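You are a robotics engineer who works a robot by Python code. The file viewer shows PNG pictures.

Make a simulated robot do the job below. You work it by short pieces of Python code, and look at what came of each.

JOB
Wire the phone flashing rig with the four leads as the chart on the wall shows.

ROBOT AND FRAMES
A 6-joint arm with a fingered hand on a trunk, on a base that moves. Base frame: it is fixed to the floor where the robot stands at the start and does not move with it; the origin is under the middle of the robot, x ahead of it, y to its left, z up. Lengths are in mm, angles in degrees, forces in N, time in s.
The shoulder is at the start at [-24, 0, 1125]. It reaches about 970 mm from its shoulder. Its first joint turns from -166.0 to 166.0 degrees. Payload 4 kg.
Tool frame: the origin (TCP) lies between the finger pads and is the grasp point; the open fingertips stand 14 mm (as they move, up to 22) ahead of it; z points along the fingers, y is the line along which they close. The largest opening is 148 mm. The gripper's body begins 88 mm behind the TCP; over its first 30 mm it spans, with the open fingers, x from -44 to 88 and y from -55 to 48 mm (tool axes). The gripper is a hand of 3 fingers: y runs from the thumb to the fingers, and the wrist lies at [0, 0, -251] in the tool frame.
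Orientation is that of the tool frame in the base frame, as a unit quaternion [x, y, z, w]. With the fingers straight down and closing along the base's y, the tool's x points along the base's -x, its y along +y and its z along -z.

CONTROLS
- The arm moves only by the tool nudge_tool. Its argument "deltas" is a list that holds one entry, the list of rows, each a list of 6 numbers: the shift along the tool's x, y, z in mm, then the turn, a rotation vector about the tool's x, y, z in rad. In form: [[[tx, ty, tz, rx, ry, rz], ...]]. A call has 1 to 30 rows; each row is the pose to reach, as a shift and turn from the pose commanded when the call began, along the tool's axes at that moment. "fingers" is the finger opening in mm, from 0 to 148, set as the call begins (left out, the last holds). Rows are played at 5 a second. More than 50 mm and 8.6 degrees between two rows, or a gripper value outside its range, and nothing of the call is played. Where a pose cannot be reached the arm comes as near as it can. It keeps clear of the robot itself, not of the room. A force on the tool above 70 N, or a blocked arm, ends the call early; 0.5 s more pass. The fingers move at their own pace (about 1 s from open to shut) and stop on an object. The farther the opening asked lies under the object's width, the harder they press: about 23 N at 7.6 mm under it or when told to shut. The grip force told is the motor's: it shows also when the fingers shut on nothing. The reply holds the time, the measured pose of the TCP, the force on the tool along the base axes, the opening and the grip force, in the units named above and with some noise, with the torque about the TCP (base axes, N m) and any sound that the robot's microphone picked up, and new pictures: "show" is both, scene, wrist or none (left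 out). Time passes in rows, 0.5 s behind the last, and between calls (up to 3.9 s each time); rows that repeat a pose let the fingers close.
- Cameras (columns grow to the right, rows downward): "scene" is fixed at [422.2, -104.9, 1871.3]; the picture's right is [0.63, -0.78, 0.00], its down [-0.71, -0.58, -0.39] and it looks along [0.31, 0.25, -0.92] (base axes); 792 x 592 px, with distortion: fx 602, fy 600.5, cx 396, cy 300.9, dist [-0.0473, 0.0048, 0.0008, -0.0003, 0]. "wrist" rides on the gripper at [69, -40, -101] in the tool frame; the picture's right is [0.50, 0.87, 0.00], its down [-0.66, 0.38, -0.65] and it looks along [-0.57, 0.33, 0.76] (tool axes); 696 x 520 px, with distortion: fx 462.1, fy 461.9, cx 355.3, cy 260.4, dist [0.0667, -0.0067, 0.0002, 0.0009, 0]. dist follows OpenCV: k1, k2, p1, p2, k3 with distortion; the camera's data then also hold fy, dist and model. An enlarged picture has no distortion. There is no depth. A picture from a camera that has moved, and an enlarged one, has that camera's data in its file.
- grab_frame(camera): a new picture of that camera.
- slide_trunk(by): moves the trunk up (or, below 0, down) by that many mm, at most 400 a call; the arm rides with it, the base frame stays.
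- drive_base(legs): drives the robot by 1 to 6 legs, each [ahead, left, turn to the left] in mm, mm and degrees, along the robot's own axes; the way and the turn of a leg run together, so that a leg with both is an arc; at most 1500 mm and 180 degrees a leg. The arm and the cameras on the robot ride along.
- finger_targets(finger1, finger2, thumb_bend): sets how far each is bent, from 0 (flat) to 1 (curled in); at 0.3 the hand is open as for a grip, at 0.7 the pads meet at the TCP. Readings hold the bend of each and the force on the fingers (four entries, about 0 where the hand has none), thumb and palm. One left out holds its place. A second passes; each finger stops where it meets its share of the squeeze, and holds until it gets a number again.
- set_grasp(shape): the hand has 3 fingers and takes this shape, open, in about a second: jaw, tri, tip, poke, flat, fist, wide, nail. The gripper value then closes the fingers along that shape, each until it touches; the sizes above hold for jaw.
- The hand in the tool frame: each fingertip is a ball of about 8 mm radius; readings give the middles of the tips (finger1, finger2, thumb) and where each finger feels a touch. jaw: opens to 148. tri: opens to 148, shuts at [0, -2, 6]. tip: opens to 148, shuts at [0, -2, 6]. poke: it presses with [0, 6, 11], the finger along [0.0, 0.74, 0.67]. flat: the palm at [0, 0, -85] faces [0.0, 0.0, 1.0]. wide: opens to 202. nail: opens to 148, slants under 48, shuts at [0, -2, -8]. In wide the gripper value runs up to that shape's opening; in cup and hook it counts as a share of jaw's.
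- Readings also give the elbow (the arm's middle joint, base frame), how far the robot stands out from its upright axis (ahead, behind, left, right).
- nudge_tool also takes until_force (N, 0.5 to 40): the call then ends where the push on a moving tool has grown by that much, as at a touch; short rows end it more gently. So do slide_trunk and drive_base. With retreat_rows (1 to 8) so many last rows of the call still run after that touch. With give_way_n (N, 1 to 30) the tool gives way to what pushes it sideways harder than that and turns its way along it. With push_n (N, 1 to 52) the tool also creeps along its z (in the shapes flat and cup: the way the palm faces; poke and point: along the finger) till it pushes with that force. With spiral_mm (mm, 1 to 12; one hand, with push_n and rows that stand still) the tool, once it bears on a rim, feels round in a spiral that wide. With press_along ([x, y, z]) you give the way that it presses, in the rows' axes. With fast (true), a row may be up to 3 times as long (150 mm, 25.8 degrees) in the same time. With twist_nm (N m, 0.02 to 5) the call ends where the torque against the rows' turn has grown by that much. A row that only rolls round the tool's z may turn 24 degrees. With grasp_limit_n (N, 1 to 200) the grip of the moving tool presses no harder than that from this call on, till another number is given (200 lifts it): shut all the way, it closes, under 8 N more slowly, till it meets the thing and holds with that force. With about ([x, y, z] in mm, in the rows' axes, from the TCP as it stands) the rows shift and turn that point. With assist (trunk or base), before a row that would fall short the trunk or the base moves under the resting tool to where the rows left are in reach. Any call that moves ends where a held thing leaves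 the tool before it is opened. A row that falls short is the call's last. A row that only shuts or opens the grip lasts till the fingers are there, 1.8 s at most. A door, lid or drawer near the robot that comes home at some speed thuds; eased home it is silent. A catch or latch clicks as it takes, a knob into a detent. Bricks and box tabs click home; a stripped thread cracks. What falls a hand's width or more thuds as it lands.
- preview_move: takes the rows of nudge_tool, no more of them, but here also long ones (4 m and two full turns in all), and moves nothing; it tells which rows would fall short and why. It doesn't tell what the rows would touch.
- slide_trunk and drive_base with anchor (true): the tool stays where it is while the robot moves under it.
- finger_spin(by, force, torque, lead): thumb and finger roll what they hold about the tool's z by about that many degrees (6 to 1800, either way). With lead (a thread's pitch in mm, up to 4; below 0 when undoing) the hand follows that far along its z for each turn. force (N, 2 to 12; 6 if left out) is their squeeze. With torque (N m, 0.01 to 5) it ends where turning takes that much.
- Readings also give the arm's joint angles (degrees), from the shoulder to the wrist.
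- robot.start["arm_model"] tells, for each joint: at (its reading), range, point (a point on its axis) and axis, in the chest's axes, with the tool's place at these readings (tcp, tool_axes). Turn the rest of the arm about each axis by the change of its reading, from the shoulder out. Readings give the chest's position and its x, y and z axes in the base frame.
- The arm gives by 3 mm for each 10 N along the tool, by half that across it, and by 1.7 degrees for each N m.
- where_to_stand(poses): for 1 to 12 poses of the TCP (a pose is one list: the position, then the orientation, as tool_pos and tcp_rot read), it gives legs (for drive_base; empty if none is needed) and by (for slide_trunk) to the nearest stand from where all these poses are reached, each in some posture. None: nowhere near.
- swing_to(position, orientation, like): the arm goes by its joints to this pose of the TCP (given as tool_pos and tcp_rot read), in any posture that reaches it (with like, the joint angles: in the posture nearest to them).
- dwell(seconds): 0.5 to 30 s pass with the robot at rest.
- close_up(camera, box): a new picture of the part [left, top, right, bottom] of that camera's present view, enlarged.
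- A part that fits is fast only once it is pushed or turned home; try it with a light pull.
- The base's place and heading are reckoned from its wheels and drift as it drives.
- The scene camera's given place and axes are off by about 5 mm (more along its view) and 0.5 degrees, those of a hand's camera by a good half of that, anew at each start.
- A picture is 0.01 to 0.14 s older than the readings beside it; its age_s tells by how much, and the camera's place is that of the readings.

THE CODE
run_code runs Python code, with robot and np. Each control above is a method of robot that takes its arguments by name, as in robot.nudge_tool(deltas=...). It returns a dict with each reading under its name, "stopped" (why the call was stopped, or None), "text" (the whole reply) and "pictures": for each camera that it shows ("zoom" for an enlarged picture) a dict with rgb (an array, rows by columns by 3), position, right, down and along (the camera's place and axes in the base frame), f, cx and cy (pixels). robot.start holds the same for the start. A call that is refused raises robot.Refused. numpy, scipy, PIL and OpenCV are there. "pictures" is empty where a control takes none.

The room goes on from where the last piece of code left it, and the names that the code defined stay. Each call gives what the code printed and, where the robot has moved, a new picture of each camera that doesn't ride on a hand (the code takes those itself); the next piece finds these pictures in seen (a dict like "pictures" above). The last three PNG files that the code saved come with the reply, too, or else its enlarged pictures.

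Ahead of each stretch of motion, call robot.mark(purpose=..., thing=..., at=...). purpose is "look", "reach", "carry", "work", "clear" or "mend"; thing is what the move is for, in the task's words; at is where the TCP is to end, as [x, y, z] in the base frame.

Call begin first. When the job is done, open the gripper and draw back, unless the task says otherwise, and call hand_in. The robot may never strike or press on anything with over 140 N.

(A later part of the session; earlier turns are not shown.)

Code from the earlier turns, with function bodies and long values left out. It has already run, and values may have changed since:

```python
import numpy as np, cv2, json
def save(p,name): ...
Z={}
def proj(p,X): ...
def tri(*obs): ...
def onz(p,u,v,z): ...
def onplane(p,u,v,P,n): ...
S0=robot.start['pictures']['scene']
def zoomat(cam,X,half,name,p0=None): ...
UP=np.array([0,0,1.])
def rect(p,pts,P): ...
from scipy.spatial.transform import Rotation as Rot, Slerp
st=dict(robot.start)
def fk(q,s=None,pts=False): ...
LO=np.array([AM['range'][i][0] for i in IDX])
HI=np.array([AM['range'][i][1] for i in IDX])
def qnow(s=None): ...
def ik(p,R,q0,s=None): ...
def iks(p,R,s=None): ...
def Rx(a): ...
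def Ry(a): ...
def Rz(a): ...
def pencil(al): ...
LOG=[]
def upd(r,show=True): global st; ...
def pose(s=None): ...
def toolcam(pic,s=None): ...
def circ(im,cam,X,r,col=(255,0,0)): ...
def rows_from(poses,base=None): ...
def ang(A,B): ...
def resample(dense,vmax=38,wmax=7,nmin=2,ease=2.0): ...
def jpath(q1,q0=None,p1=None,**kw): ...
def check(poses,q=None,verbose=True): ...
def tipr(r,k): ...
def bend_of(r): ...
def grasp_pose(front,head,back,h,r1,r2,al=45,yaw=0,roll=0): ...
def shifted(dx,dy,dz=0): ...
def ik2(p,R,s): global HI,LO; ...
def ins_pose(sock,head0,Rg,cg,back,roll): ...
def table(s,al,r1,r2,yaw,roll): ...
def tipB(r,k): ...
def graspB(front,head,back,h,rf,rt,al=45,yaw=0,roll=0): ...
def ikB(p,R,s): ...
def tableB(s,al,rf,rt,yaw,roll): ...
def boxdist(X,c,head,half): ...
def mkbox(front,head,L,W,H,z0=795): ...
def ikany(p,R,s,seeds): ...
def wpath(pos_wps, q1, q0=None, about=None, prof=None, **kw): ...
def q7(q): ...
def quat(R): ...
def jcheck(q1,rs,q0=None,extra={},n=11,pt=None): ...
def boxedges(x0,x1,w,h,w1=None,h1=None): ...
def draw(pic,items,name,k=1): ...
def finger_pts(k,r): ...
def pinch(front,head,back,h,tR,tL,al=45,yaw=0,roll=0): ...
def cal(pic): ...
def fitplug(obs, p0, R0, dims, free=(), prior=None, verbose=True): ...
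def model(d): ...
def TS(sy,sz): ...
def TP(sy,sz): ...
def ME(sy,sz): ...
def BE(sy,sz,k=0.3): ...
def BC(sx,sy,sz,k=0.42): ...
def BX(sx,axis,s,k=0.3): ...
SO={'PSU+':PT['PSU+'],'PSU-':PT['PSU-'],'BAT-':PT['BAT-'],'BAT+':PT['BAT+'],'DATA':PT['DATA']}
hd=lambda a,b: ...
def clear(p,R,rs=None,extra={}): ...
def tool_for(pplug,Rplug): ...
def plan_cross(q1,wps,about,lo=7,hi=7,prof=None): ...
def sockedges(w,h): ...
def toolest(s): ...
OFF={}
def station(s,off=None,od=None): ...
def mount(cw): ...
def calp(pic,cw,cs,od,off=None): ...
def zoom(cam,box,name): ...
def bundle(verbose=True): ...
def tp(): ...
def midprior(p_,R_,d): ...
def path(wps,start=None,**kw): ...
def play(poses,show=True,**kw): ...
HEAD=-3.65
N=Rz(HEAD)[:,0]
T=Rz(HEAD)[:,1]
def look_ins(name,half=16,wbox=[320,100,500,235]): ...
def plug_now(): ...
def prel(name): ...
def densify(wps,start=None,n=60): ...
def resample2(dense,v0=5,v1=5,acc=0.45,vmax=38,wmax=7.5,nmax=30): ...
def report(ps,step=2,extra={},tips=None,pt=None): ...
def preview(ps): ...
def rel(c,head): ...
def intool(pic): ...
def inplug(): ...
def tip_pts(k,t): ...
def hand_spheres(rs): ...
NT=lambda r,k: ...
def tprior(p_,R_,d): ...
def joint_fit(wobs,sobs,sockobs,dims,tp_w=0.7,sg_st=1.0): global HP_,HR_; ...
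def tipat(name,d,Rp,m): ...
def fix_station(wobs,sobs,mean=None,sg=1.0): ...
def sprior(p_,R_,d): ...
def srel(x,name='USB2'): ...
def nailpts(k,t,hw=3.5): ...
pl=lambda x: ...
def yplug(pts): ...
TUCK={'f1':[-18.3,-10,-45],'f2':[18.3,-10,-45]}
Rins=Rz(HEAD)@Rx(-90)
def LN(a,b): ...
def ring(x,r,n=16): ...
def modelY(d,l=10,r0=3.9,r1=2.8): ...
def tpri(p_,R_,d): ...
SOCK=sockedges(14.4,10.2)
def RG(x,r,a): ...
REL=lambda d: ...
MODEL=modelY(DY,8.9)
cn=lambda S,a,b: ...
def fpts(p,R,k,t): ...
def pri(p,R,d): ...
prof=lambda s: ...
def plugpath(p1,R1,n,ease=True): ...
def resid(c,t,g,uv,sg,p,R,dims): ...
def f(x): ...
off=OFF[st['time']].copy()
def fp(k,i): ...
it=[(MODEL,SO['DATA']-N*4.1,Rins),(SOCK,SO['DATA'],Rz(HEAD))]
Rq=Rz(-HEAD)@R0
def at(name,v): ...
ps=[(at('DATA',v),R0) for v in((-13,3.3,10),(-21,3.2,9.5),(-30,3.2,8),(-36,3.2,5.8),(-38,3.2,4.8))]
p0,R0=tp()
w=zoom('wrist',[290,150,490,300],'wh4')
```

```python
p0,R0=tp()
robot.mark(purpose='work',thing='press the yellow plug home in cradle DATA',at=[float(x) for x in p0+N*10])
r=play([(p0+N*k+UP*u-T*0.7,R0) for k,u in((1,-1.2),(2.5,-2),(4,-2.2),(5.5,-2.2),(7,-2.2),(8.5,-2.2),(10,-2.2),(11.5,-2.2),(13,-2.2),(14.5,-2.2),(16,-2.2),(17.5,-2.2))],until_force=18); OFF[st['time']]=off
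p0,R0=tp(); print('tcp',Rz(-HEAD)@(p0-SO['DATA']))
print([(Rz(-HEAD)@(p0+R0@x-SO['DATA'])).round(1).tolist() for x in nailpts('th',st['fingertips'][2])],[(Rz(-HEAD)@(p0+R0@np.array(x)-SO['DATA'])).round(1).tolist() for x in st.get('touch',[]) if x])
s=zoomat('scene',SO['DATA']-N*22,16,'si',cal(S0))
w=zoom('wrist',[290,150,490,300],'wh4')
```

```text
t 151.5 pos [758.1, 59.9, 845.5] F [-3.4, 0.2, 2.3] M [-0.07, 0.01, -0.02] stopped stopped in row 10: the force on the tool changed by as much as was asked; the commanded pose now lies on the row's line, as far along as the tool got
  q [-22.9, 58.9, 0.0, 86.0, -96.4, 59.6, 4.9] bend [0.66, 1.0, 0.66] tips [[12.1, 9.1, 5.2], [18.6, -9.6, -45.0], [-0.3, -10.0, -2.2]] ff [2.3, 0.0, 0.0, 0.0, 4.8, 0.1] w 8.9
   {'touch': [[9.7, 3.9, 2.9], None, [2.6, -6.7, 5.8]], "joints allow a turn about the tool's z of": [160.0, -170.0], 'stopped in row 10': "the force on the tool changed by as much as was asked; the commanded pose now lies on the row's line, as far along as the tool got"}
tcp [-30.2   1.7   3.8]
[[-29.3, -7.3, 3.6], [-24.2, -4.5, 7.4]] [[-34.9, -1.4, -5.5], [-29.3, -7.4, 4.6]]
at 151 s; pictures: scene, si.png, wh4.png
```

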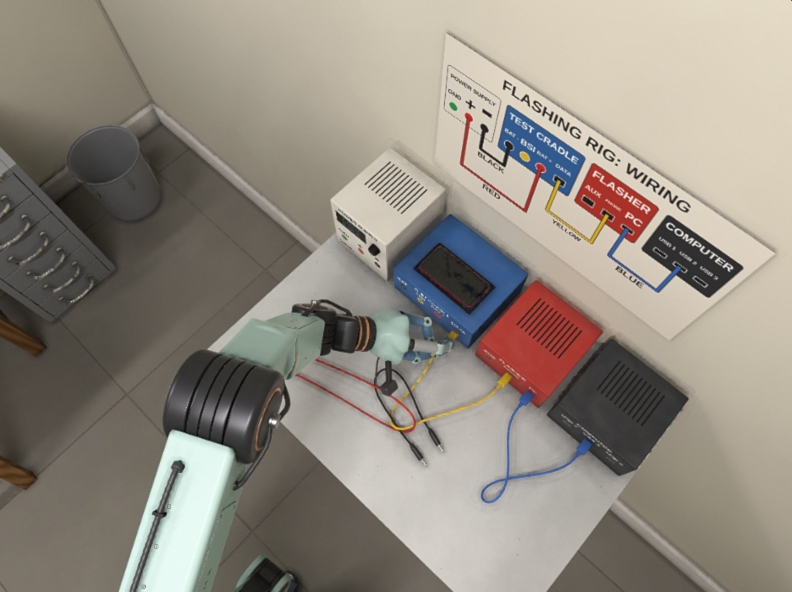

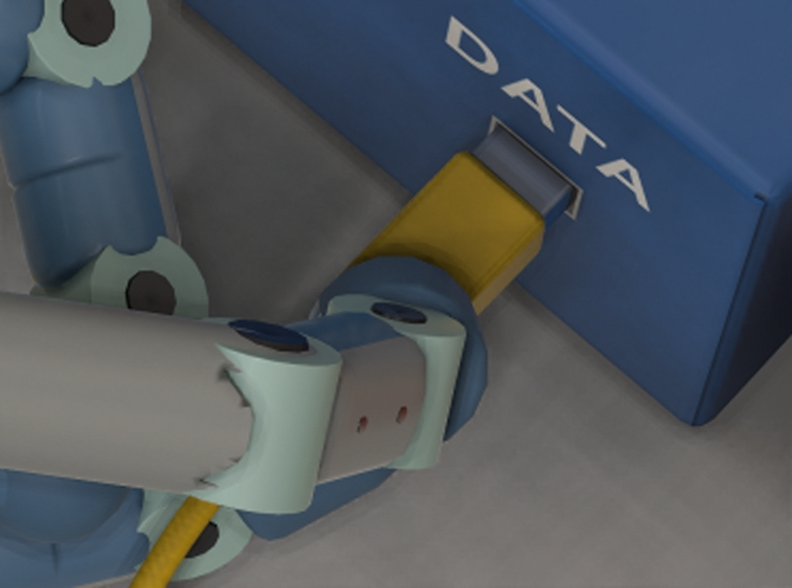

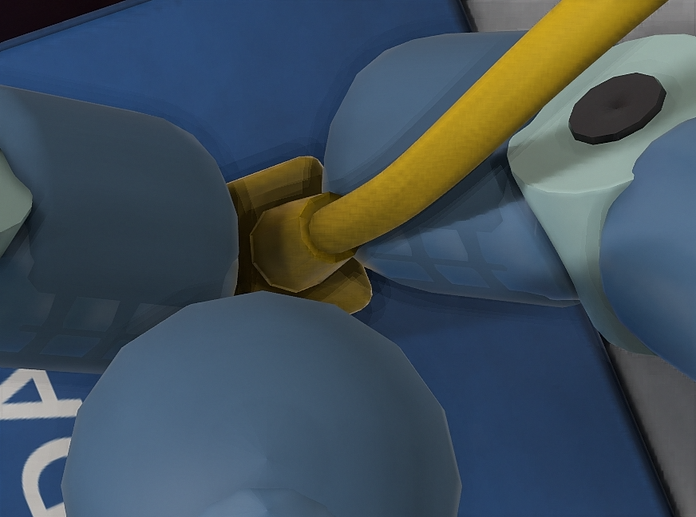

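```python
sB=[s for s in LOG if abs(s['time']-91.8)<.05][0]; pB,RB=station(sB); Rb=Rz(-HEAD)@RB
rear=SO['USB2']-N*23.2
print(Rb.round(2),'tcp',Rz(-HEAD)@(pB-rear))
print('tips',[(Rz(-HEAD)@(pB+RB@np.array(t)-rear)).round(1).tolist() for t in sB['fingertips']],'touch',[(Rz(-HEAD)@(pB+RB@np.array(t)-rear)).round(1).tolist() for t in sB['touch'] if t])
for k,i in(('f1',0),('f2',1),('th',2)): print(k,[(Rz(-HEAD)@(pB+RB@x-rear)).round(1).tolist() for x in nailpts(k,sB['fingertips'][i])])
nt=[NT(10,'f1'),NT(10,'f2'),NT(10,'th')]
for al in(50,55,62):
    p,R,c=pinch(SO['DATA']-N*28.3,HEAD,8,841.6+3,nt[2],nt[0],al=al)
    q=ikany(p,R,st,[[-20,50,90,-60,20,-30],[-10,50,90,-20,-20,-60]])
    print(al,q,clear(p,R,nt),'cam',(p+R@np.array([76,-44,-110])).round(0))
    print('   ',[(k,(Rz(-HEAD)@(p+R@nt[i]-SO['DATA']+N*28.3)).round(1).tolist(),[(Rz(-HEAD)@(p+R@x-SO['DATA']+N*28.3)).round(1).tolist() for x in nailpts(k,nt[i])]) for k,i in(('f1',0),('f2',1),('th',2))])
s=zoomat('scene',np.array([660,80,810]),70,'z1',cal(S0))
wf=robot.grab_frame(camera='wrist')['pictures']['wrist']; save(wf,'w.png')
```

```text
[[ 0.5  0.3  0.8]
 [ 0.5 -0.9 -0. ]
 [ 0.7  0.4 -0.6]] tcp [ 0.2 -0.2 -0.5]
tips [[-1.8, 0.7, 13.1], [-9.5, -8.7, -0.0], [-8.9, 8.2, -0.6]] touch [[-2.5, -5.1, 0.9], [-4.4, 4.5, 1.1]]
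f1 [[0.8, -2.8, 4.2], [0.8, 4.2, 4.1]]
f2 [[-3.5, -2.2, -4.6], [-0.0, -5.7, 0.3]]
th [[0.6, 5.4, -0.4], [-2.9, 1.9, -5.3]]
50 [([-8, 46, 106, 19, -31, -70], 0), ([-8, 46, 106, 19, -31, -70], 0)] {'table': [(22.7, 'cam'), (30.7, 'f1mid1.0'), (30.7, 'thmid1.0'), (31.8, 'f1dist0.0')], 'cradle': (7.3, 'f2mid1.0')} cam [619.  65. 847.]
    [('f1', [-8.0, 8.7, 3.0], [[1.5, 5.7, 2.6], [-2.4, 2.2, -2.1]]), ('f2', [1.6, -0.0, 14.5], [[3.9, -3.5, 5.5], [3.9, 3.5, 5.5]]), ('th', [-8.0, -8.7, 3.0], [[-2.4, -2.2, -2.1], [1.5, -5.7, 2.6]])]
55 [([-8, 48, 108, 17, -39, -67], 0), ([-8, 48, 108, 17, -39, -67], 0)] {'table': [(11.3, 'cam'), (29.6, 'f1mid1.0'), (29.6, 'thmid1.0'), (30.7, 'f1dist0.0')], 'cradle': (10.2, 'f2mid1.0')} cam [619.  65. 835.]
    [('f1', [-8.0, 8.7, 3.0], [[1.5, 5.7, 3.4], [-2.0, 2.2, -1.6]]), ('f2', [0.6, -0.0, 15.3], [[3.7, -3.5, 6.5], [3.7, 3.5, 6.5]]), ('th', [-8.0, -8.7, 3.0], [[-2.0, -2.2, -1.6], [1.5, -5.7, 3.4]])]
62 [([-9, 50, 109, 15, -50, -65], 0), ([-9, 50, 109, 15, -50, -65], 0)] {'table': [(-4.6, 'cam'), (28.2, 'f1mid1.0'), (28.2, 'thmid1.0'), (29.3, 'f1dist0.0')], 'cradle': (14.5, 'f2mid1.0')} cam [622.  65. 819.]
    [('f1', [-8.0, 8.7, 3.0], [[1.4, 5.7, 4.6], [-1.5, 2.2, -0.8]]), ('f2', [-1.0, -0.0, 16.3], [[3.2, -3.5, 7.9], [3.2, 3.5, 7.9]]), ('th', [-8.0, -8.7, 3.0], [[-1.5, -2.2, -0.8], [1.4, -5.7, 4.6]])]
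at 151 s; pictures: z1.png, w.png
```

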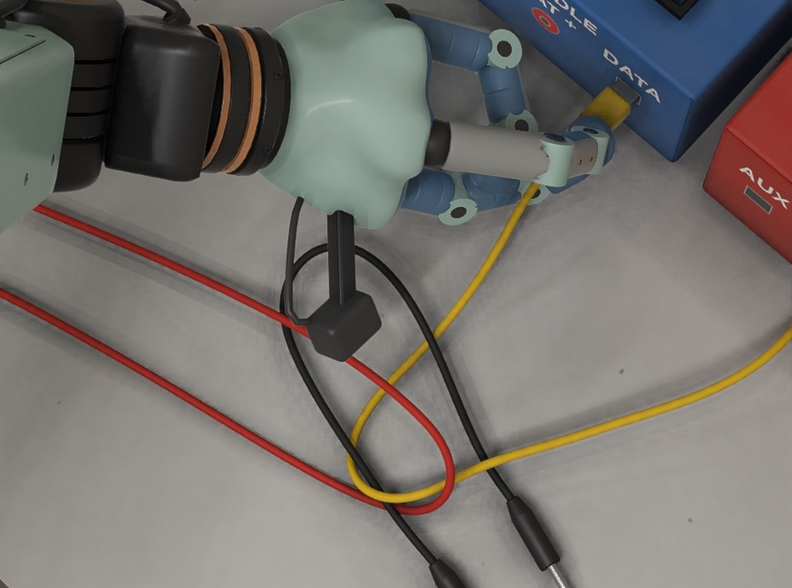

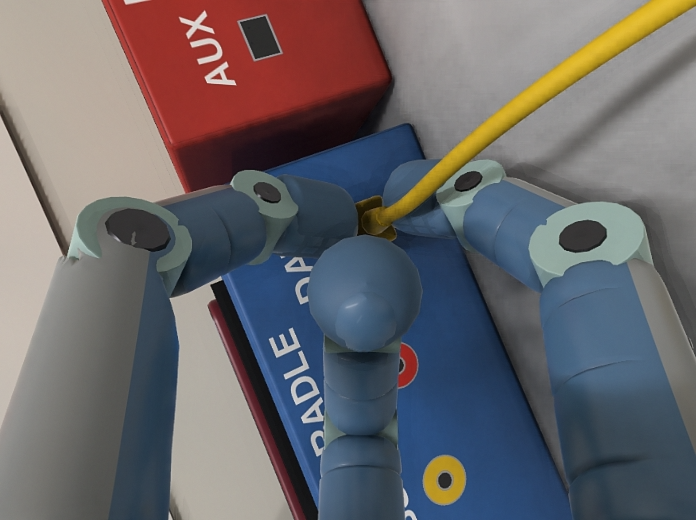

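```python
print(LO,HI)
REAR=SO['DATA']-N*28.3
pT,RT,c=pinch(REAR,HEAD,9.5,841.6+0.3,nt[2],nt[0],al=53)
print([(k,[(Rz(-HEAD)@(pT+RT@x-REAR)).round(1).tolist() for x in nailpts(k,nt[i])]) for k,i in(('f1',0),('f2',1),('th',2))])
pre=pT-N*12
print(ikany(pre,RT,st,[[-8,47,107,-160,36,112]]),ikany(pT+N*8,RT,st,[[-8,47,107,-160,36,112]]))
p0,R0=tp()
sl=Slerp([0,1],Rot.from_matrix([R0,RT])); Rm=lambda u: sl([u]).as_matrix()[0]
wps=[(p0-N*9+UP*0.5,R0),(at('DATA',(-46,2,5)),Rm(0.15)),(at('DATA',(-48,1,3)),Rm(0.6)),(pre-N*3+UP*0.3,Rm(0.97)),(pre,RT)]
ps=resample2(densify(wps),v0=5,v1=4,acc=0.6,vmax=36,wmax=7.5)
n16=[NT(15,'f1'),NT(15,'f2'),NT(15,'th')]
report(ps,1,tips=n16); preview(ps)
for p,R in ps[::2]: print((p+R@np.array([76,-44,-110])).round(0),end=' ')
```

```text
[-164.  -84.    2. -164. -115. -172.] [164. 118. 147. 164. 115. 172.]
[('f1', [[-0.0, 5.7, 0.4], [-3.7, 2.2, -4.5]]), ('f2', [[2.3, -3.5, 3.4], [2.3, 3.5, 3.4]]), ('th', [[-3.7, -2.2, -4.5], [-0.0, -5.7, 0.4]])]
[([-9, 47, 110, -163, 38, 113], 0)] [([-8, 48, 106, -162, 35, 112], 0)]
0 [749.  58. 846.] [-23.  58.  88. -97.  60.   6.] 0 (7.6, 'f1prox1.0') {'cradle': (11.4, 'f2mid1.0')}
1 [744.  59. 846.] [-23.  57.  90. -98.  59.   9.] 0 (8.5, 'f1prox1.0') {'cradle': (16.9, 'f2mid1.0')}
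2 [742.  59. 846.] [-23.  56.  92. -99.  56.  13.] 0 (9.7, 'f1prox1.0') {'cradle': (19.1, 'f2mid1.0')}
3 [740.  59. 847.] [ -22.   53.   95. -101.   52.   21.] 0 (11.6, 'f1prox1.0') {'cradle': (20.6, 'f2mid1.0')}
4 [740.  59. 846.] [ -20.   51.   98. -105.   48.   29.] 0 (13.7, 'f1prox1.0') {'cradle': (21.6, 'f2mid1.0')}
5 [739.  59. 846.] [ -19.   50.  100. -110.   44.   39.] 0 (16.0, 'f1prox1.0') {'cradle': (22.6, 'f2mid1.0')}
6 [739.  58. 845.] [ -17.   48.  103. -117.   40.   49.] 0 (17.6, 'f1mid1.0') {'cradle': (23.5, 'f2mid1.0')}
7 [739.  58. 845.] [ -16.   47.  105. -125.   38.   62.] 0 (19.1, 'f1mid1.0') {'cradle': (24.3, 'f2mid1.0')}
8 [739.  58. 844.] [ -14.   46.  107. -134.   36.   75.] 0 (20.8, 'f1mid1.0') {'cradle': (24.8, 'f2mid1.0')}
9 [740.  58. 843.] [ -12.   46.  108. -145.   36.   89.] 0 (22.6, 'f1mid1.0') {'cradle': (24.8, 'f2mid1.0')}
10 [741.  57. 842.] [ -10.   46.  110. -154.   36.  101.] 0 (18.2, 'cam') {'cradle': (24.2, 'f2mid1.0')}
11 [743.  57. 842.] [  -9.   46.  110. -159.   37.  107.] 0 (15.5, 'cam') {'cradle': (23.5, 'f2mid1.0')}
12 [744.  57. 841.] [  -9.   46.  110. -161.   38.  111.] 0 (14.0, 'cam') {'cradle': (22.3, 'f2mid1.0')}
13 [746.  57. 841.] [  -9.   47.  110. -163.   38.  113.] 0 (13.1, 'cam') {'cradle': (20.5, 'f2mid1.0')}
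14 every row is in reach
[615.  72. 885.] [606.  70. 883.] [602.  66. 874.] [599.  63. 864.] [599.  63. 853.] [601.  64. 842.] [604.  65. 838.]
at 151 s; pictures: scene
```

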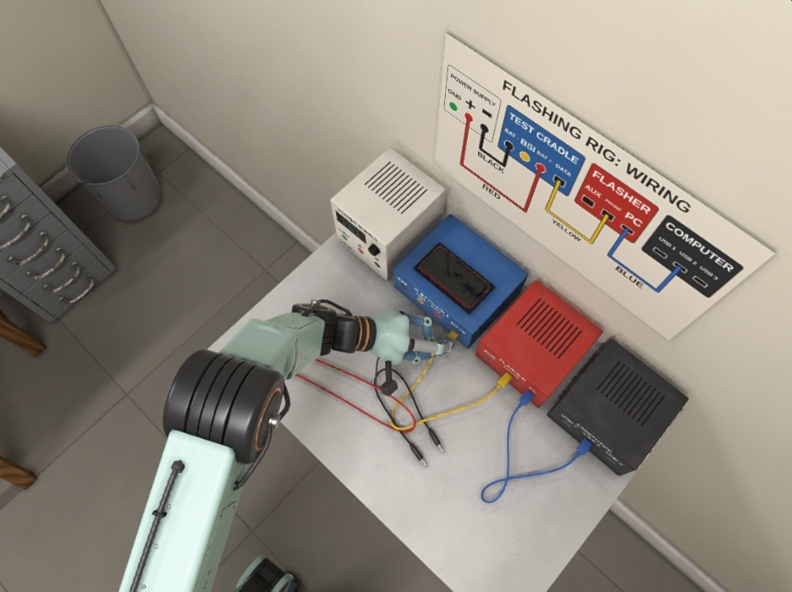

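```python
pT,RT,c=pinch(REAR,HEAD,9.5,841.6+0.3,nt[2],nt[0],al=52)
Qr=Rz(HEAD)@Rx(-7)@Rz(-HEAD); RT=Qr@RT; pT=REAR+Qr@(pT-REAR); pre=pT-N*10
sl=Slerp([0,1],Rot.from_matrix([R0,RT]))
wps=[(p0-N*9+UP*0.5,R0),(at('DATA',(-45,2,5)),Rm(0.15)),(at('DATA',(-46,1,3)),Rm(0.6)),(pre-N*2+UP*0.3,Rm(0.97)),(pre,RT)]
ps=resample2(densify(wps),v0=6,v1=5,acc=0.7,vmax=36,wmax=7.5)
print(len(ps),ikany(pre,RT,st,[[-8,47,107,-160,36,112]]))
robot.mark(purpose='mend',thing='yellow plug in cradle DATA: set the nails behind both shoulders',at=[float(x) for x in pre])
r=play(ps,fingers=14); OFF[st['time']]=off*0.6
p0,R0=tp(); print('tcp',Rz(-HEAD)@(p0-REAR))
s=zoomat('scene',SO['DATA']-N*22,20,'si',cal(S0))
w=zoom('wrist',[260,150,480,315],'wh4'); it=[(MODEL,SO['DATA']-N*4.7,Rins),(SOCK,SO['DATA'],Rz(HEAD))]
draw(cal(w),it,'o.png')
```

```text
12 [([-11, 47, 108, -152, 37, 99], 0)]
t 154.2 pos [749.4, 57.9, 839.5] F [-0.5, -0.2, 0.2] M [0.01, -0.01, -0.02] stopped None
  q [-10.8, 47.2, 0.0, 107.6, -151.3, 36.7, 98.7] bend [0.72, 0.71, 0.6] tips [[13.5, 8.0, -8.9], [-13.1, 8.6, -7.6], [0.2, -15.2, -7.4]] ff [0.0, 0.0, 0.0, 0.0, 0.1, 0.0] w 14.1
   {"joints allow a turn about the tool's z of": [70.0, -270.0]}
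tcp [-9.3  0.1 -1.9]
at 154 s; pictures: scene, si.png, wh4.png, o.png
```

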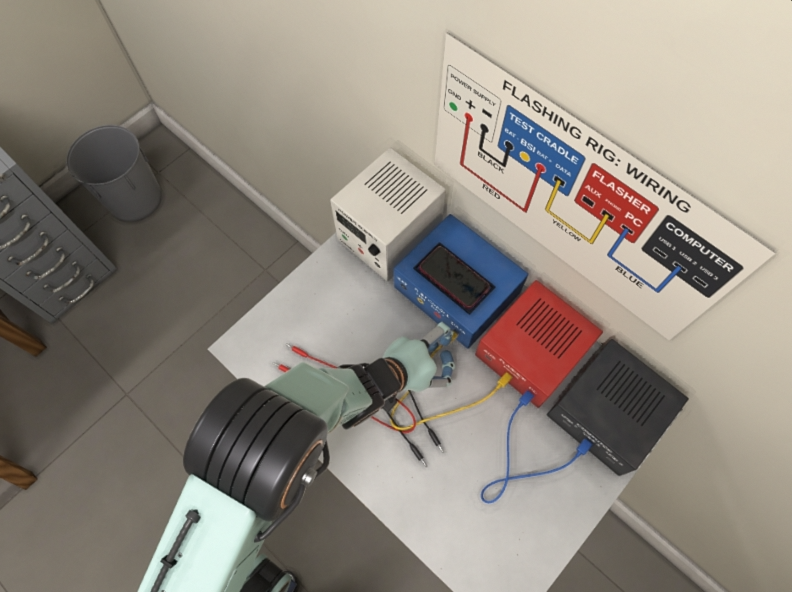

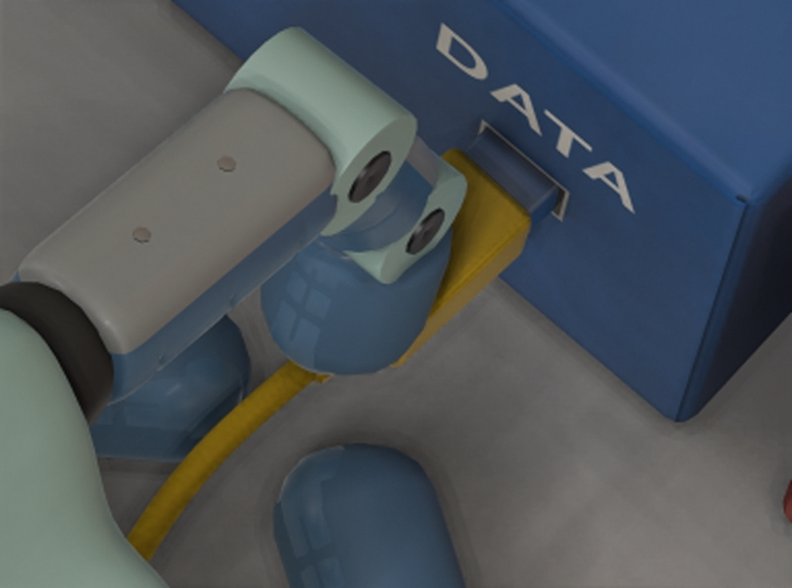

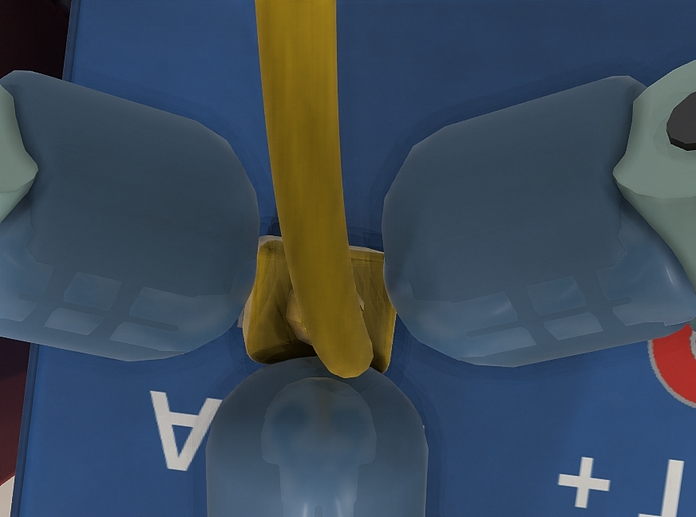

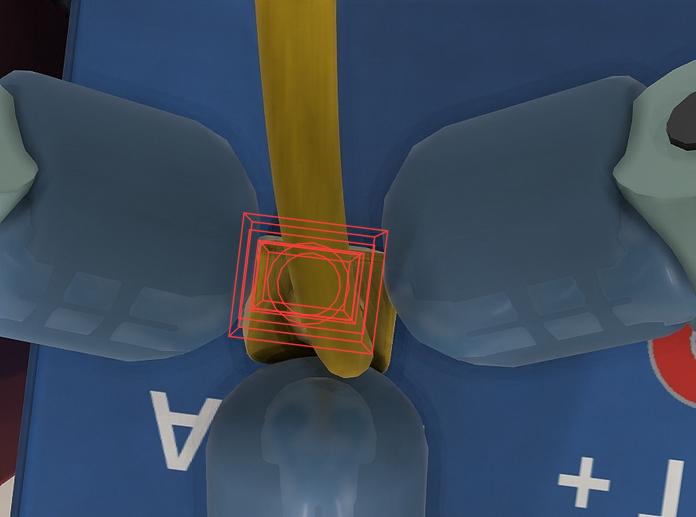

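```python
X=onplane(cal(Z['wh4']),320,304,REAR,N); dv=X-REAR; print(Rz(-HEAD)@dv)
OFF[st['time']]=OFF[st['time']]-np.r_[dv,0,0,0]; off=OFF[st['time']].copy()
p0,R0=tp()
ps=[(pT+N*k,RT) for k in(-9,-7,-5,-3,-1.5,0,1.5,3,4.5,6,7.5,9,10.5,12,13.5)]
robot.mark(purpose='work',thing='press the yellow plug home in cradle DATA',at=[float(x) for x in pT+N*5])
r=play(ps,fingers=4,until_force=17); OFF[st['time']]=off
p0,R0=tp(); print('tcp',Rz(-HEAD)@(p0-REAR),'touch',[(Rz(-HEAD)@(p0+R0@np.array(x)-REAR)).round(1).tolist() for x in st.get('touch',[]) if x])
s=zoomat('scene',SO['DATA']-N*22,20,'si',cal(S0))
w=zoom('wrist',[260,150,480,315],'wh4')
```

```text
[0.  1.4 1.8]
t 157.6 pos [761.7, 57.5, 843.7] F [-5.5, -0.8, -0.4] M [0.02, -0.02, 0.01] stopped stopped in row 15: the force on the tool changed by as much as was asked; the commanded pose now lies on the row's line, as far along as the tool got
  q [-10.5, 47.6, 0.0, 105.3, -150.7, 34.8, 97.8] bend [0.74, 0.76, 0.62] tips [[9.8, 4.1, -9.2], [-5.6, 3.1, -10.4], [0.4, -9.9, -8.3]] ff [4.3, 2.1, 0.0, 0.1, 5.8, 0.0] w 5.3
   {'touch': [[5.6, -0.4, -6.7], [-1.3, -1.1, -5.6], [2.8, -6.0, -4.4]], "joints allow a turn about the tool's z of": [70.0, -270.0], 'heard': 'snap', 'stopped in row 15': "the force on the tool changed by as much as was asked; the commanded pose now lies on the row's line, as far along as the tool got"}
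tcp [ 2.7 -0.7 -0.1] touch [[-5.7, 1.8, -0.2], [-1.4, -1.8, 4.0], [-4.1, -4.6, -1.2]]
at 158 s; pictures: scene, si.png, wh4.png
```

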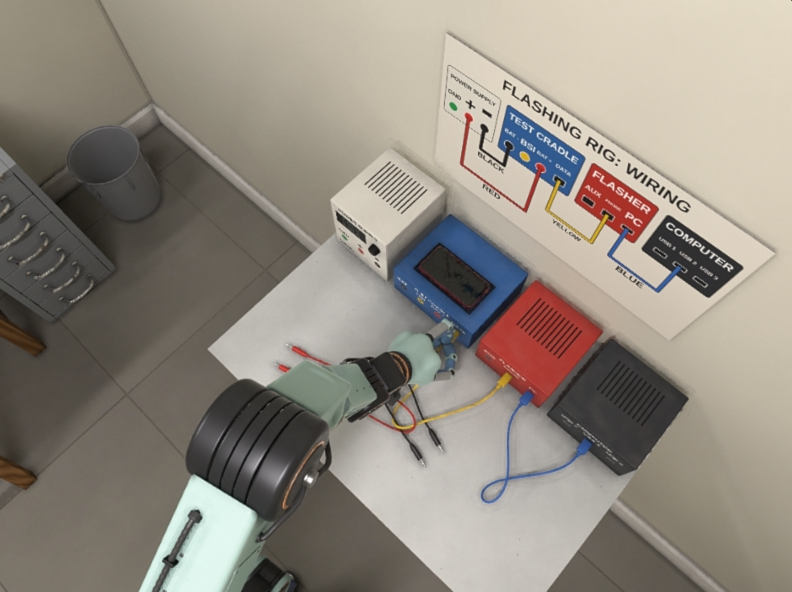

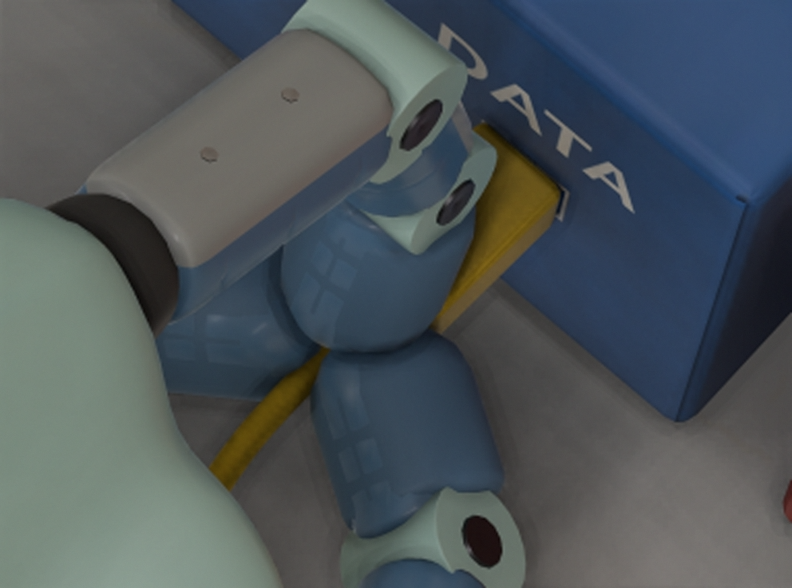

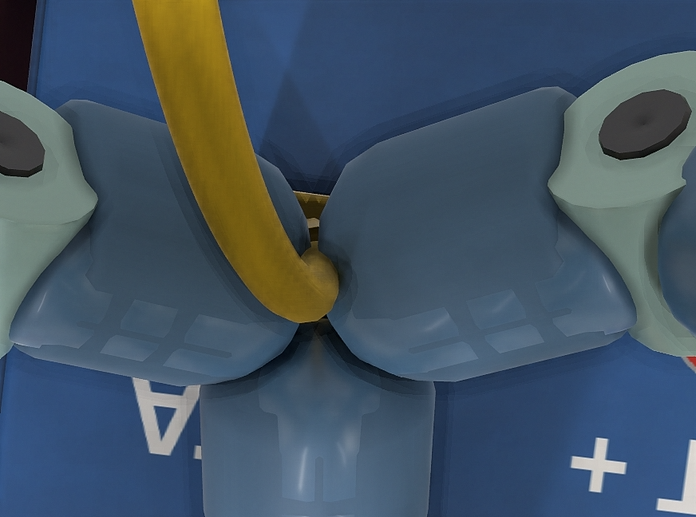

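```python
z1=cal(Z['z1'])
P=lambda u,v,z=803: onz(z1,u,v,z).round(0)
for nm,uv in dict(B2tail=(512,498),x7=(487,463),b1=(460,410),x6=(433,337),b2=(405,290),b3=(370,257),apex=(325,247),b4=(293,272),x1=(283,318),b5=(310,385),x8=(352,448),x9=(385,497),B1tail=(436,563),redtip=(450,480),x2=(385,385),R1a=(200,282),R1b=(40,208),R2a=(200,403),R2b=(0,292),Y1a=(500,250),Y1b=(460,305),Y2a=(600,430)).items(): print(nm,P(*uv))
s=zoomat('scene',np.array([620,40,805]),60,'z2',cal(S0))
```

```text
B2tail [623. -12. 803.]
x7 [628.   6. 803.]
b1 [638.  29. 803.]
x6 [656.  58. 803.]
b2 [665.  80. 803.]
b3 [667. 101. 803.]
apex [658. 120. 803.]
b4 [640. 123. 803.]
x1 [622. 113. 803.]
b5 [606.  86. 803.]
x8 [597.  54. 803.]
x9 [589.  30. 803.]
B1tail [581.  -3. 803.]
redtip [612.  13. 803.]
x2 [627.  60. 803.]
R1a [611. 152. 803.]
R1b [592. 229. 803.]
R2a [571. 117. 803.]
R2b [553. 217. 803.]
Y1a [705.  59. 803.]
Y1b [675.  57. 803.]
Y2a [669. -23. 803.]
at 158 s; pictures: z2.png
```

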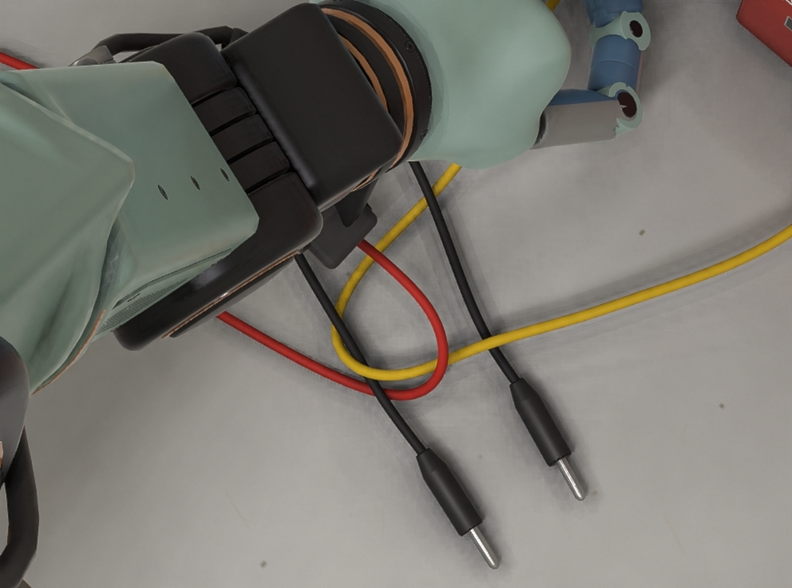

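```python
def tips3(r): return [tipB(r,'f1'),tipB(r,'f2'),tipB(r,'th')]
def pen(X,head,al=50,roll=0,r=13,pair='A'):
    t=tips3(r); tR_,tL_={'A':(t[1],t[2]),'B':(t[0],t[1]),'C':(t[2],t[0])}[pair]
    p,R,c=pinch(X,head,0,X[2],tR_,tL_,al=al,roll=roll); return p,R
seeds=[[0,50,95,-90,50,0],[0,50,95,-90,50,120],[0,50,95,-90,50,-120],[0,50,95,90,-50,0],[0,50,95,90,50,0],[0,50,95,-90,-50,0],[0,50,95,90,50,120],[0,50,95,90,50,-120],[0,50,95,-90,-50,120],[0,50,95,-90,-50,-120],[0,50,95,90,-50,120],[0,50,95,90,-50,-120]]
def iks(p,R):
    o=[]
    for q,e in ikany(p,R,st,seeds):
        if e<1 and q not in o: o.append(q)
    return o
print('now',qnow())
for pair in 'AB':
  print('pair',pair)
  for nm,X,hd,al,ro in(('cable',[665,90,812],-98,50,0),('cable end',[660,230,815],-92,50,0),('Bpick',[655,105,807.7],-92,50,0),('Rpick',[590,270,807.7],100,50,0),
    ('BAT-',SO['BAT-']-N*20,HEAD,55,0),('PSU-',SO['PSU-']-N*20,HEAD,55,0),('BAT+',SO['BAT+']-N*20,HEAD,55,-25),('PSU+',SO['PSU+']-N*20,HEAD,55,-25)):
    p,R=pen(np.array(X,float),hd,al,ro,pair=pair); print(' ',nm,iks(p,R),clear(p,R,tips3(13)))
```

```text
now [ -10.5   47.6  105.3 -150.7   34.8   97.8]
pair A
  cable [[-25, 69, 54, -43, 85, -159], [-25, 69, 54, 137, -85, 21]] {'table': [(3.3, 'f2dist1.0'), (3.3, 'thdist1.0'), (5.3, 'f2mid1.0'), (5.3, 'thmid1.0')]}
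  cable end [] {'table': [(6.3, 'f2dist1.0'), (6.3, 'thdist1.0'), (8.3, 'f2mid1.0'), (8.3, 'thmid1.0')]}
  Bpick [[-27, 67, 61, -46, 81, -157], [-27, 67, 61, 134, -81, 23]] {'table': [(-1.0, 'f2dist1.0'), (-1.0, 'thdist1.0'), (1.0, 'f2mid1.0'), (1.0, 'thmid1.0')]}
  Rpick [[-8, 54, 92, 68, 55, -87], [-8, 54, 92, -112, -55, 93]] {'table': [(-1.0, 'f2dist1.0'), (-1.0, 'thdist1.0'), (1.0, 'f2mid1.0'), (1.0, 'thmid1.0')]}
  BAT- [[-22, 51, 98, 41, -36, 38], [-22, 51, 98, -139, 36, -142]] {'table': [(32.9, 'f2dist1.0'), (32.9, 'thdist1.0'), (33.3, 'f2mid1.0'), (33.3, 'thmid1.0')], 'cradle': (-0.6, 'f1dist1.0')}
  PSU- [[-29, 54, 89, 55, -35, 27], [-29, 54, 89, -125, 35, -153]] {'table': [(32.9, 'f2dist1.0'), (32.9, 'thdist1.0'), (33.2, 'f2mid1.0'), (33.2, 'thmid1.0')], 'psu': (-1.4, 'f1dist1.0'), 'knob': (-7.4, 'f1mid0.6')}
  BAT+ [[-20, 52, 99, 54, -45, 7]] {'table': [(21.5, 'thmid1.0'), (22.6, 'thdist0.0'), (25.1, 'thprox1.0'), (37.6, 'f2dist1.0')], 'cradle': (-0.8, 'f1dist1.0')}
  PSU+ [[-37, 64, 70, -95, 49, 161], [-37, 64, 70, 85, -49, -19]] {'table': [(21.5, 'thmid1.0'), (22.6, 'thdist0.0'), (25.1, 'thprox1.0'), (37.6, 'f2dist1.0')], 'psu': (-1.3, 'f1dist1.0')}
pair B
  cable [[-25, 69, 54, -43, 85, -39], [-25, 69, 54, 137, -85, 141]] {'table': [(3.3, 'f1dist1.0'), (3.3, 'f2dist1.0'), (5.3, 'f1mid1.0'), (5.3, 'f2mid1.0')]}
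  cable end [] {'table': [(6.3, 'f1dist1.0'), (6.3, 'f2dist1.0'), (8.3, 'f1mid1.0'), (8.3, 'f2mid1.0')]}
  Bpick [[-27, 67, 61, -46, 81, -37], [-27, 67, 61, 134, -81, 143]] {'table': [(-1.0, 'f1dist1.0'), (-1.0, 'f2dist1.0'), (1.0, 'f1mid1.0'), (1.0, 'f2mid1.0')]}
  Rpick [[-8, 54, 92, 68, 55, 33], [-8, 54, 92, -112, -55, -147]] {'table': [(-1.0, 'f1dist1.0'), (-1.0, 'f2dist1.0'), (1.0, 'f1mid1.0'), (1.0, 'f2mid1.0')]}
  BAT- [[-22, 51, 98, -139, 36, -22], [-22, 51, 98, 41, -36, 158]] {'table': [(32.9, 'f1dist1.0'), (32.9, 'f2dist1.0'), (33.3, 'f1mid1.0'), (33.3, 'f2mid1.0')], 'cradle': (-0.6, 'thdist1.0')}
  PSU- [[-29, 54, 89, -125, 35, -33], [-29, 54, 89, 55, -35, 147]] {'table': [(32.9, 'f1dist1.0'), (32.9, 'f2dist1.0'), (33.2, 'f1mid1.0'), (33.2, 'f2mid1.0')], 'psu': (-1.4, 'thdist1.0'), 'knob': (-7.4, 'thmid0.6')}
  BAT+ [[-20, 52, 99, -126, 45, -53], [-20, 52, 99, 54, -45, 127]] {'table': [(21.5, 'f2mid1.0'), (22.6, 'f2dist0.0'), (25.1, 'f2prox1.0'), (37.6, 'f1dist1.0')], 'cradle': (-0.8, 'thdist1.0')}
  PSU+ [[-37, 64, 70, -95, 49, -79], [-37, 64, 70, 85, -49, 101]] {'table': [(21.5, 'f2mid1.0'), (22.6, 'f2dist0.0'), (25.1, 'f2prox1.0'), (37.6, 'f1dist1.0')], 'psu': (-1.3, 'thdist1.0')}
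at 158 s; pictures: none, as the robot has not moved
```

```python
p0,R0=tp()
robot.mark(purpose='work',thing='light pull on the yellow plug in DATA',at=[float(x) for x in p0-N*2])
r=play([(p0-N*k,R0) for k in(0.5,1.5,3,4,4)],fingers=0,grasp_limit_n=10); OFF[st['time']]=off
s=zoomat('scene',SO['DATA']-N*22,20,'si',cal(S0))
```

```text
t 159.1 pos [760.7, 59.3, 843.1] F [-0.2, -1.5, 0.1] M [-0.02, -0.05, 0.01] stopped None
  q [-10.5, 47.4, 0.0, 105.8, -150.9, 35.1, 98.0] bend [0.74, 0.76, 0.63] tips [[8.3, 3.5, -8.9], [-5.6, 3.1, -10.4], [0.4, -9.9, -8.3]] ff [3.6, 0.1, 0.0, 0.0, 6.1, 0.1] w 3.6
   {'touch': [[4.1, 1.1, -5.2], None, [1.2, -3.8, -4.1]], "joints allow a turn about the tool's z of": [70.0, -270.0]}
at 159 s; pictures: scene, si.png
```

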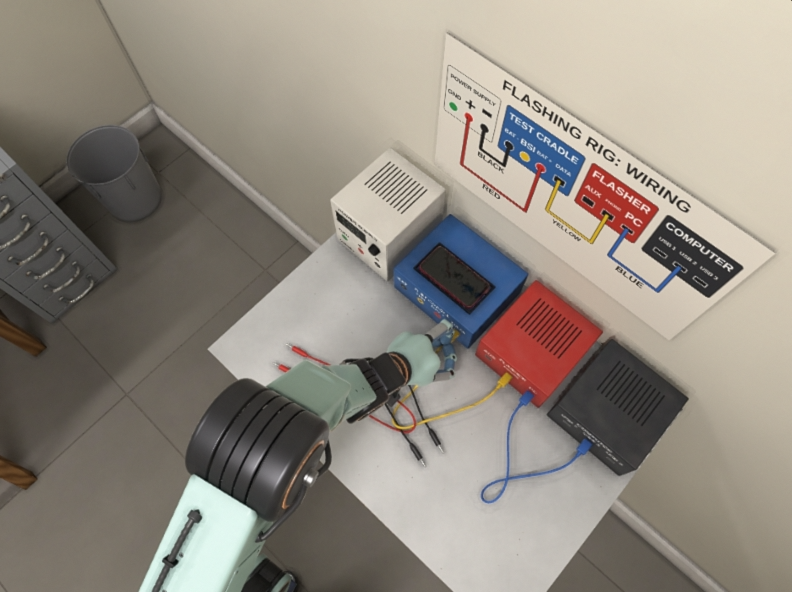

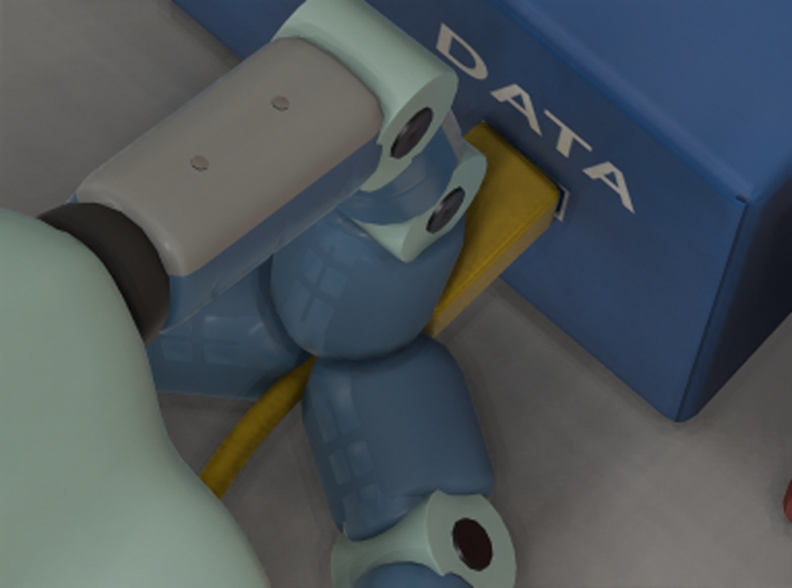

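```python
p0,R0=tp()
r=play([(p0-N*k,R0) for k in(1.2,2.2,2.2)]); OFF[st['time']]=off
s=zoomat('scene',SO['DATA']-N*22,20,'si',cal(S0))
def nail3(r): return [NT(r,'f1'),NT(r,'f2'),NT(r,'th')]
t=nail3(18)
ph,Rh,c=pinch([650,123,0],0,0,842,t[2],t[0],al=38)
p0,R0=tp(); sl=Slerp([0,1],Rot.from_matrix([R0,Rh]))
wps=[(p0-N*14+UP*3,R0),(p0-N*36+UP*24+T*8,Rm(0.15)),(np.array([680,105,866]),Rm(0.7)),(ph,Rh)]
ps=resample2(densify(wps),v0=5,v1=6,acc=0.6,vmax=36,wmax=7)
report(ps,1,tips=nail3(18)); preview(ps)
```

```text
t 160.2 pos [760.7, 58.1, 843.5] F [1.2, -0.9, 0.4] M [0.03, -0.04, 0.01] stopped None
  q [-10.5, 47.3, 0.0, 106.0, -151.0, 35.3, 98.2] bend [0.74, 0.76, 0.63] tips [[8.7, 5.8, -9.3], [-5.1, 3.4, -9.3], [-0.6, -8.4, -7.3]] ff [5.5, 7.2, 0.1, 0.1, 7.5, 0.1] w 2.0
   {'touch': [[4.3, 0.9, -3.0], [-1.0, 0.3, -4.9], [0.3, -4.2, -3.0]], "joints allow a turn about the tool's z of": [70.0, -270.0]}
0 [753.  56. 843.] [ -10.   47.  107. -152.   36.   99.] 0 (17.0, 'cam') {'cradle': (11.6, 'f2mid1.0')}
1 [743.  57. 846.] [ -11.   46.  109. -152.   37.  100.] 0 (20.6, 'cam') {'cradle': (21.7, 'f2mid1.0')}
2 [732.  61. 860.] [ -11.   43.  112. -151.   36.   99.] 0 (37.5, 'cam') {}
3 [708.  78. 866.] [ -13.   40.  115. -150.   32.  100.] 0 (49.8, 'f1mid1.0') {}
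4 [684. 101. 866.] [ -15.   37.  117. -148.   27.  100.] 0 (53.0, 'f1mid1.0') {}
5 [670. 115. 858.] [ -16.   37.  118. -148.   24.  101.] 0 (47.5, 'f1mid1.0') {}
6 [665. 120. 848.] [ -16.   38.  118. -149.   24.  102.] 0 (38.0, 'f1mid1.0') {}
7 [662. 123. 841.] [ -16.   39.  117. -150.   23.  103.] 0 (32.0, 'f1mid1.0') {}
8 every row is in reach
at 160 s; pictures: scene, si.png
```

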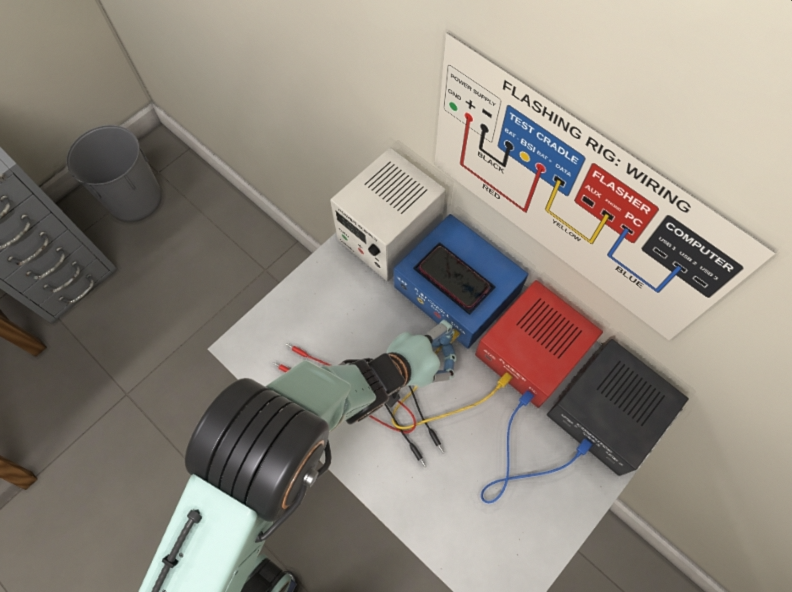

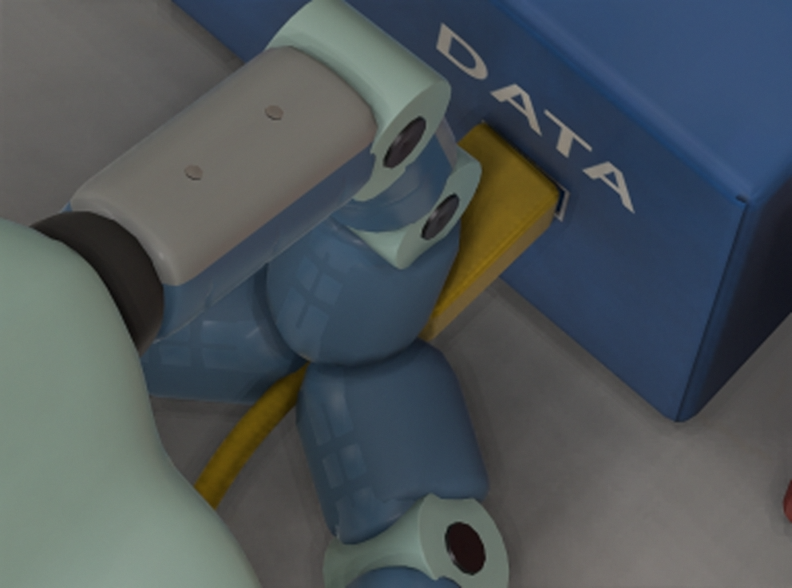

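```python
robot.mark(purpose='reach',thing='black lead, at its bend',at=[float(x) for x in ph])
r=play(ps,fingers=22); OFF[st['time']]=off*0.7
wf=robot.grab_frame(camera='wrist')['pictures']['wrist']; save(wf,'w.png'); wf['cam']='wrist'; wf['st']=st; Z['wf']=wf
s=zoomat('scene',np.array([660,90,805]),45,'z2',cal(S0))
```

```text
t 162.2 pos [660.2, 126.6, 844.0] F [-0.2, 0.8, -0.7] M [0.02, -0.03, 0.01] stopped None
  q [-16.8, 38.2, 0.0, 117.8, -148.8, 23.8, 102.9] bend [0.69, 0.7, 0.57] tips [[17.1, 10.1, -7.6], [-16.3, 9.5, -7.7], [-0.2, -18.9, -7.5]] ff [0.1, 0.0, 0.0, 0.1, 0.1, 0.0] w 22.9
   {"joints allow a turn about the tool's z of": [70.0, -270.0]}
at 162 s; pictures: scene, w.png, z2.png
```

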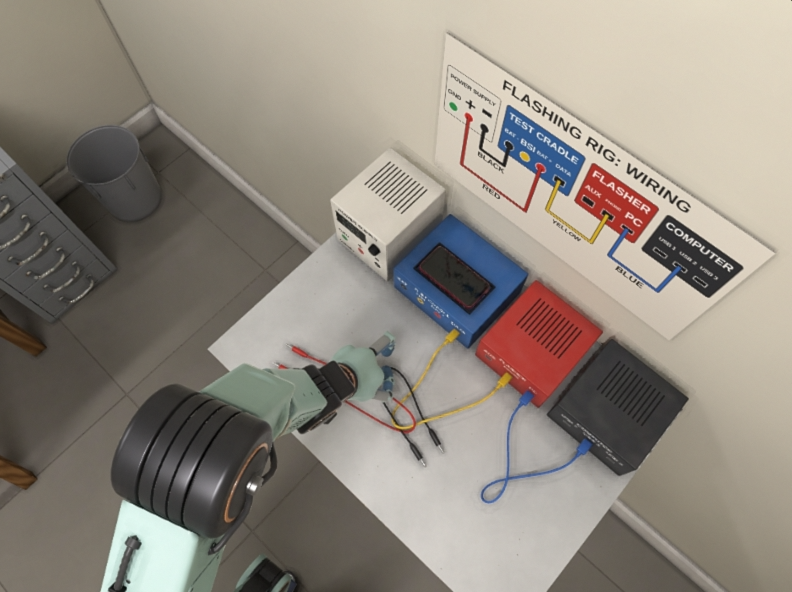

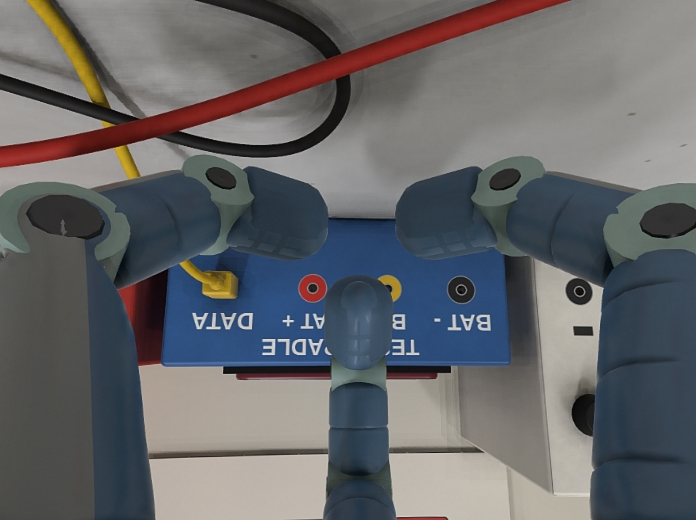

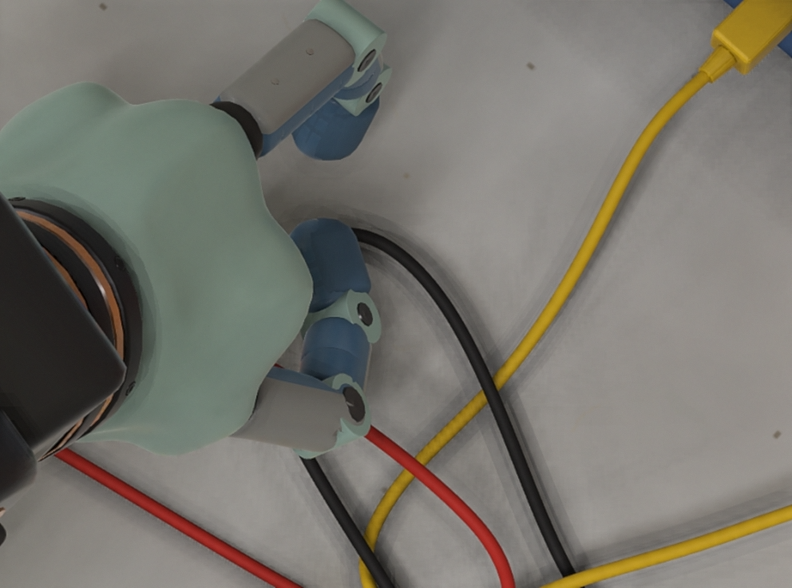

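```python
cwf=cal(Z['wf']); z2=cal(Z['z2'])
print('landmarks',proj(cwf,SO['BAT+']),proj(cwf,SO['BAT-']))
from scipy.interpolate import splprep,splev
def curve(pts,n=400):
    tck,u=splprep(np.array(pts,float).T,s=0,k=min(3,len(pts)-1)); return np.array(splev(np.linspace(0,1,n),tck)).T
def heights(sc,spts,wc,wpts,zs=np.arange(798,830,0.25)):
    C=curve(wpts); out=[]
    for uv in spts:
        d=[np.min(np.linalg.norm(C-proj(wc,onz(sc,*uv,z)),axis=1)) for z in zs]; i=int(np.argmin(d)); out.append(onz(sc,*uv,zs[i])); print(uv,out[-1].round(1),round(d[i],1))
    return np.array(out)
wb=[(0,82),(60,100),(110,116),(180,138),(220,148),(260,151),(295,147),(325,130),(340,106),(343,85),(333,52),(310,32),(280,15),(240,2)]
B=heights(z2,[(358,235),(385,245),(415,268),(445,303),(470,348),(490,392)],cwf,wb[:8])
heights(z2,[(372,433),(400,455)],cwf,[(0,156),(60,147),(130,131),(230,103),(340,65),(440,29),(520,3)])
heights(z1,[(200,282),(250,303),(283,318)],cwf,[(0,156),(60,147),(130,131),(230,103),(340,65),(440,29),(520,3)])
for uv in wb[5:]: print(uv,onz(cwf,*uv,805).round(0),onz(cwf,*uv,809).round(0))
```

```text
landmarks [314.9 288. ] [463.7 289.3]
(358, 235) [664.4 109.2 814. ] 0.4
(385, 245) [666.5 101.2 815.5] 0.3
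(415, 268) [666.5  90.5 815.8] 0.1
(445, 303) [664.2  77.9 814.8] 0.3
(470, 348) [659.   64.9 812.5] 0.5
(490, 392) [653.1  53.1 810.8] 0.4
(372, 433) [620.1  68.  829.8] 28.8
(400, 455) [620.2  58.4 829.8] 38.9
(200, 282) [609.1 149.2 814.8] 0.1
(250, 303) [614.7 125.3 819.8] 0.4
(283, 318) [617.7 109.2 824. ] 0.5
(260, 151) [691.  90. 805.] [682.  92. 809.]
(295, 147) [687. 103. 805.] [679. 104. 809.]
(325, 130) [674. 114. 805.] [666. 115. 809.]
(340, 106) [660. 119. 805.] [652. 120. 809.]
(343, 85) [649. 120. 805.] [642. 121. 809.]
(333, 52) [635. 118. 805.] [629. 119. 809.]
(310, 32) [628. 114. 805.] [623. 114. 809.]
(280, 15) [623. 108. 805.] [618. 109. 809.]
(240, 2) [619. 100. 805.] [614. 101. 809.]
at 162 s; pictures: none, as the robot has not moved
```

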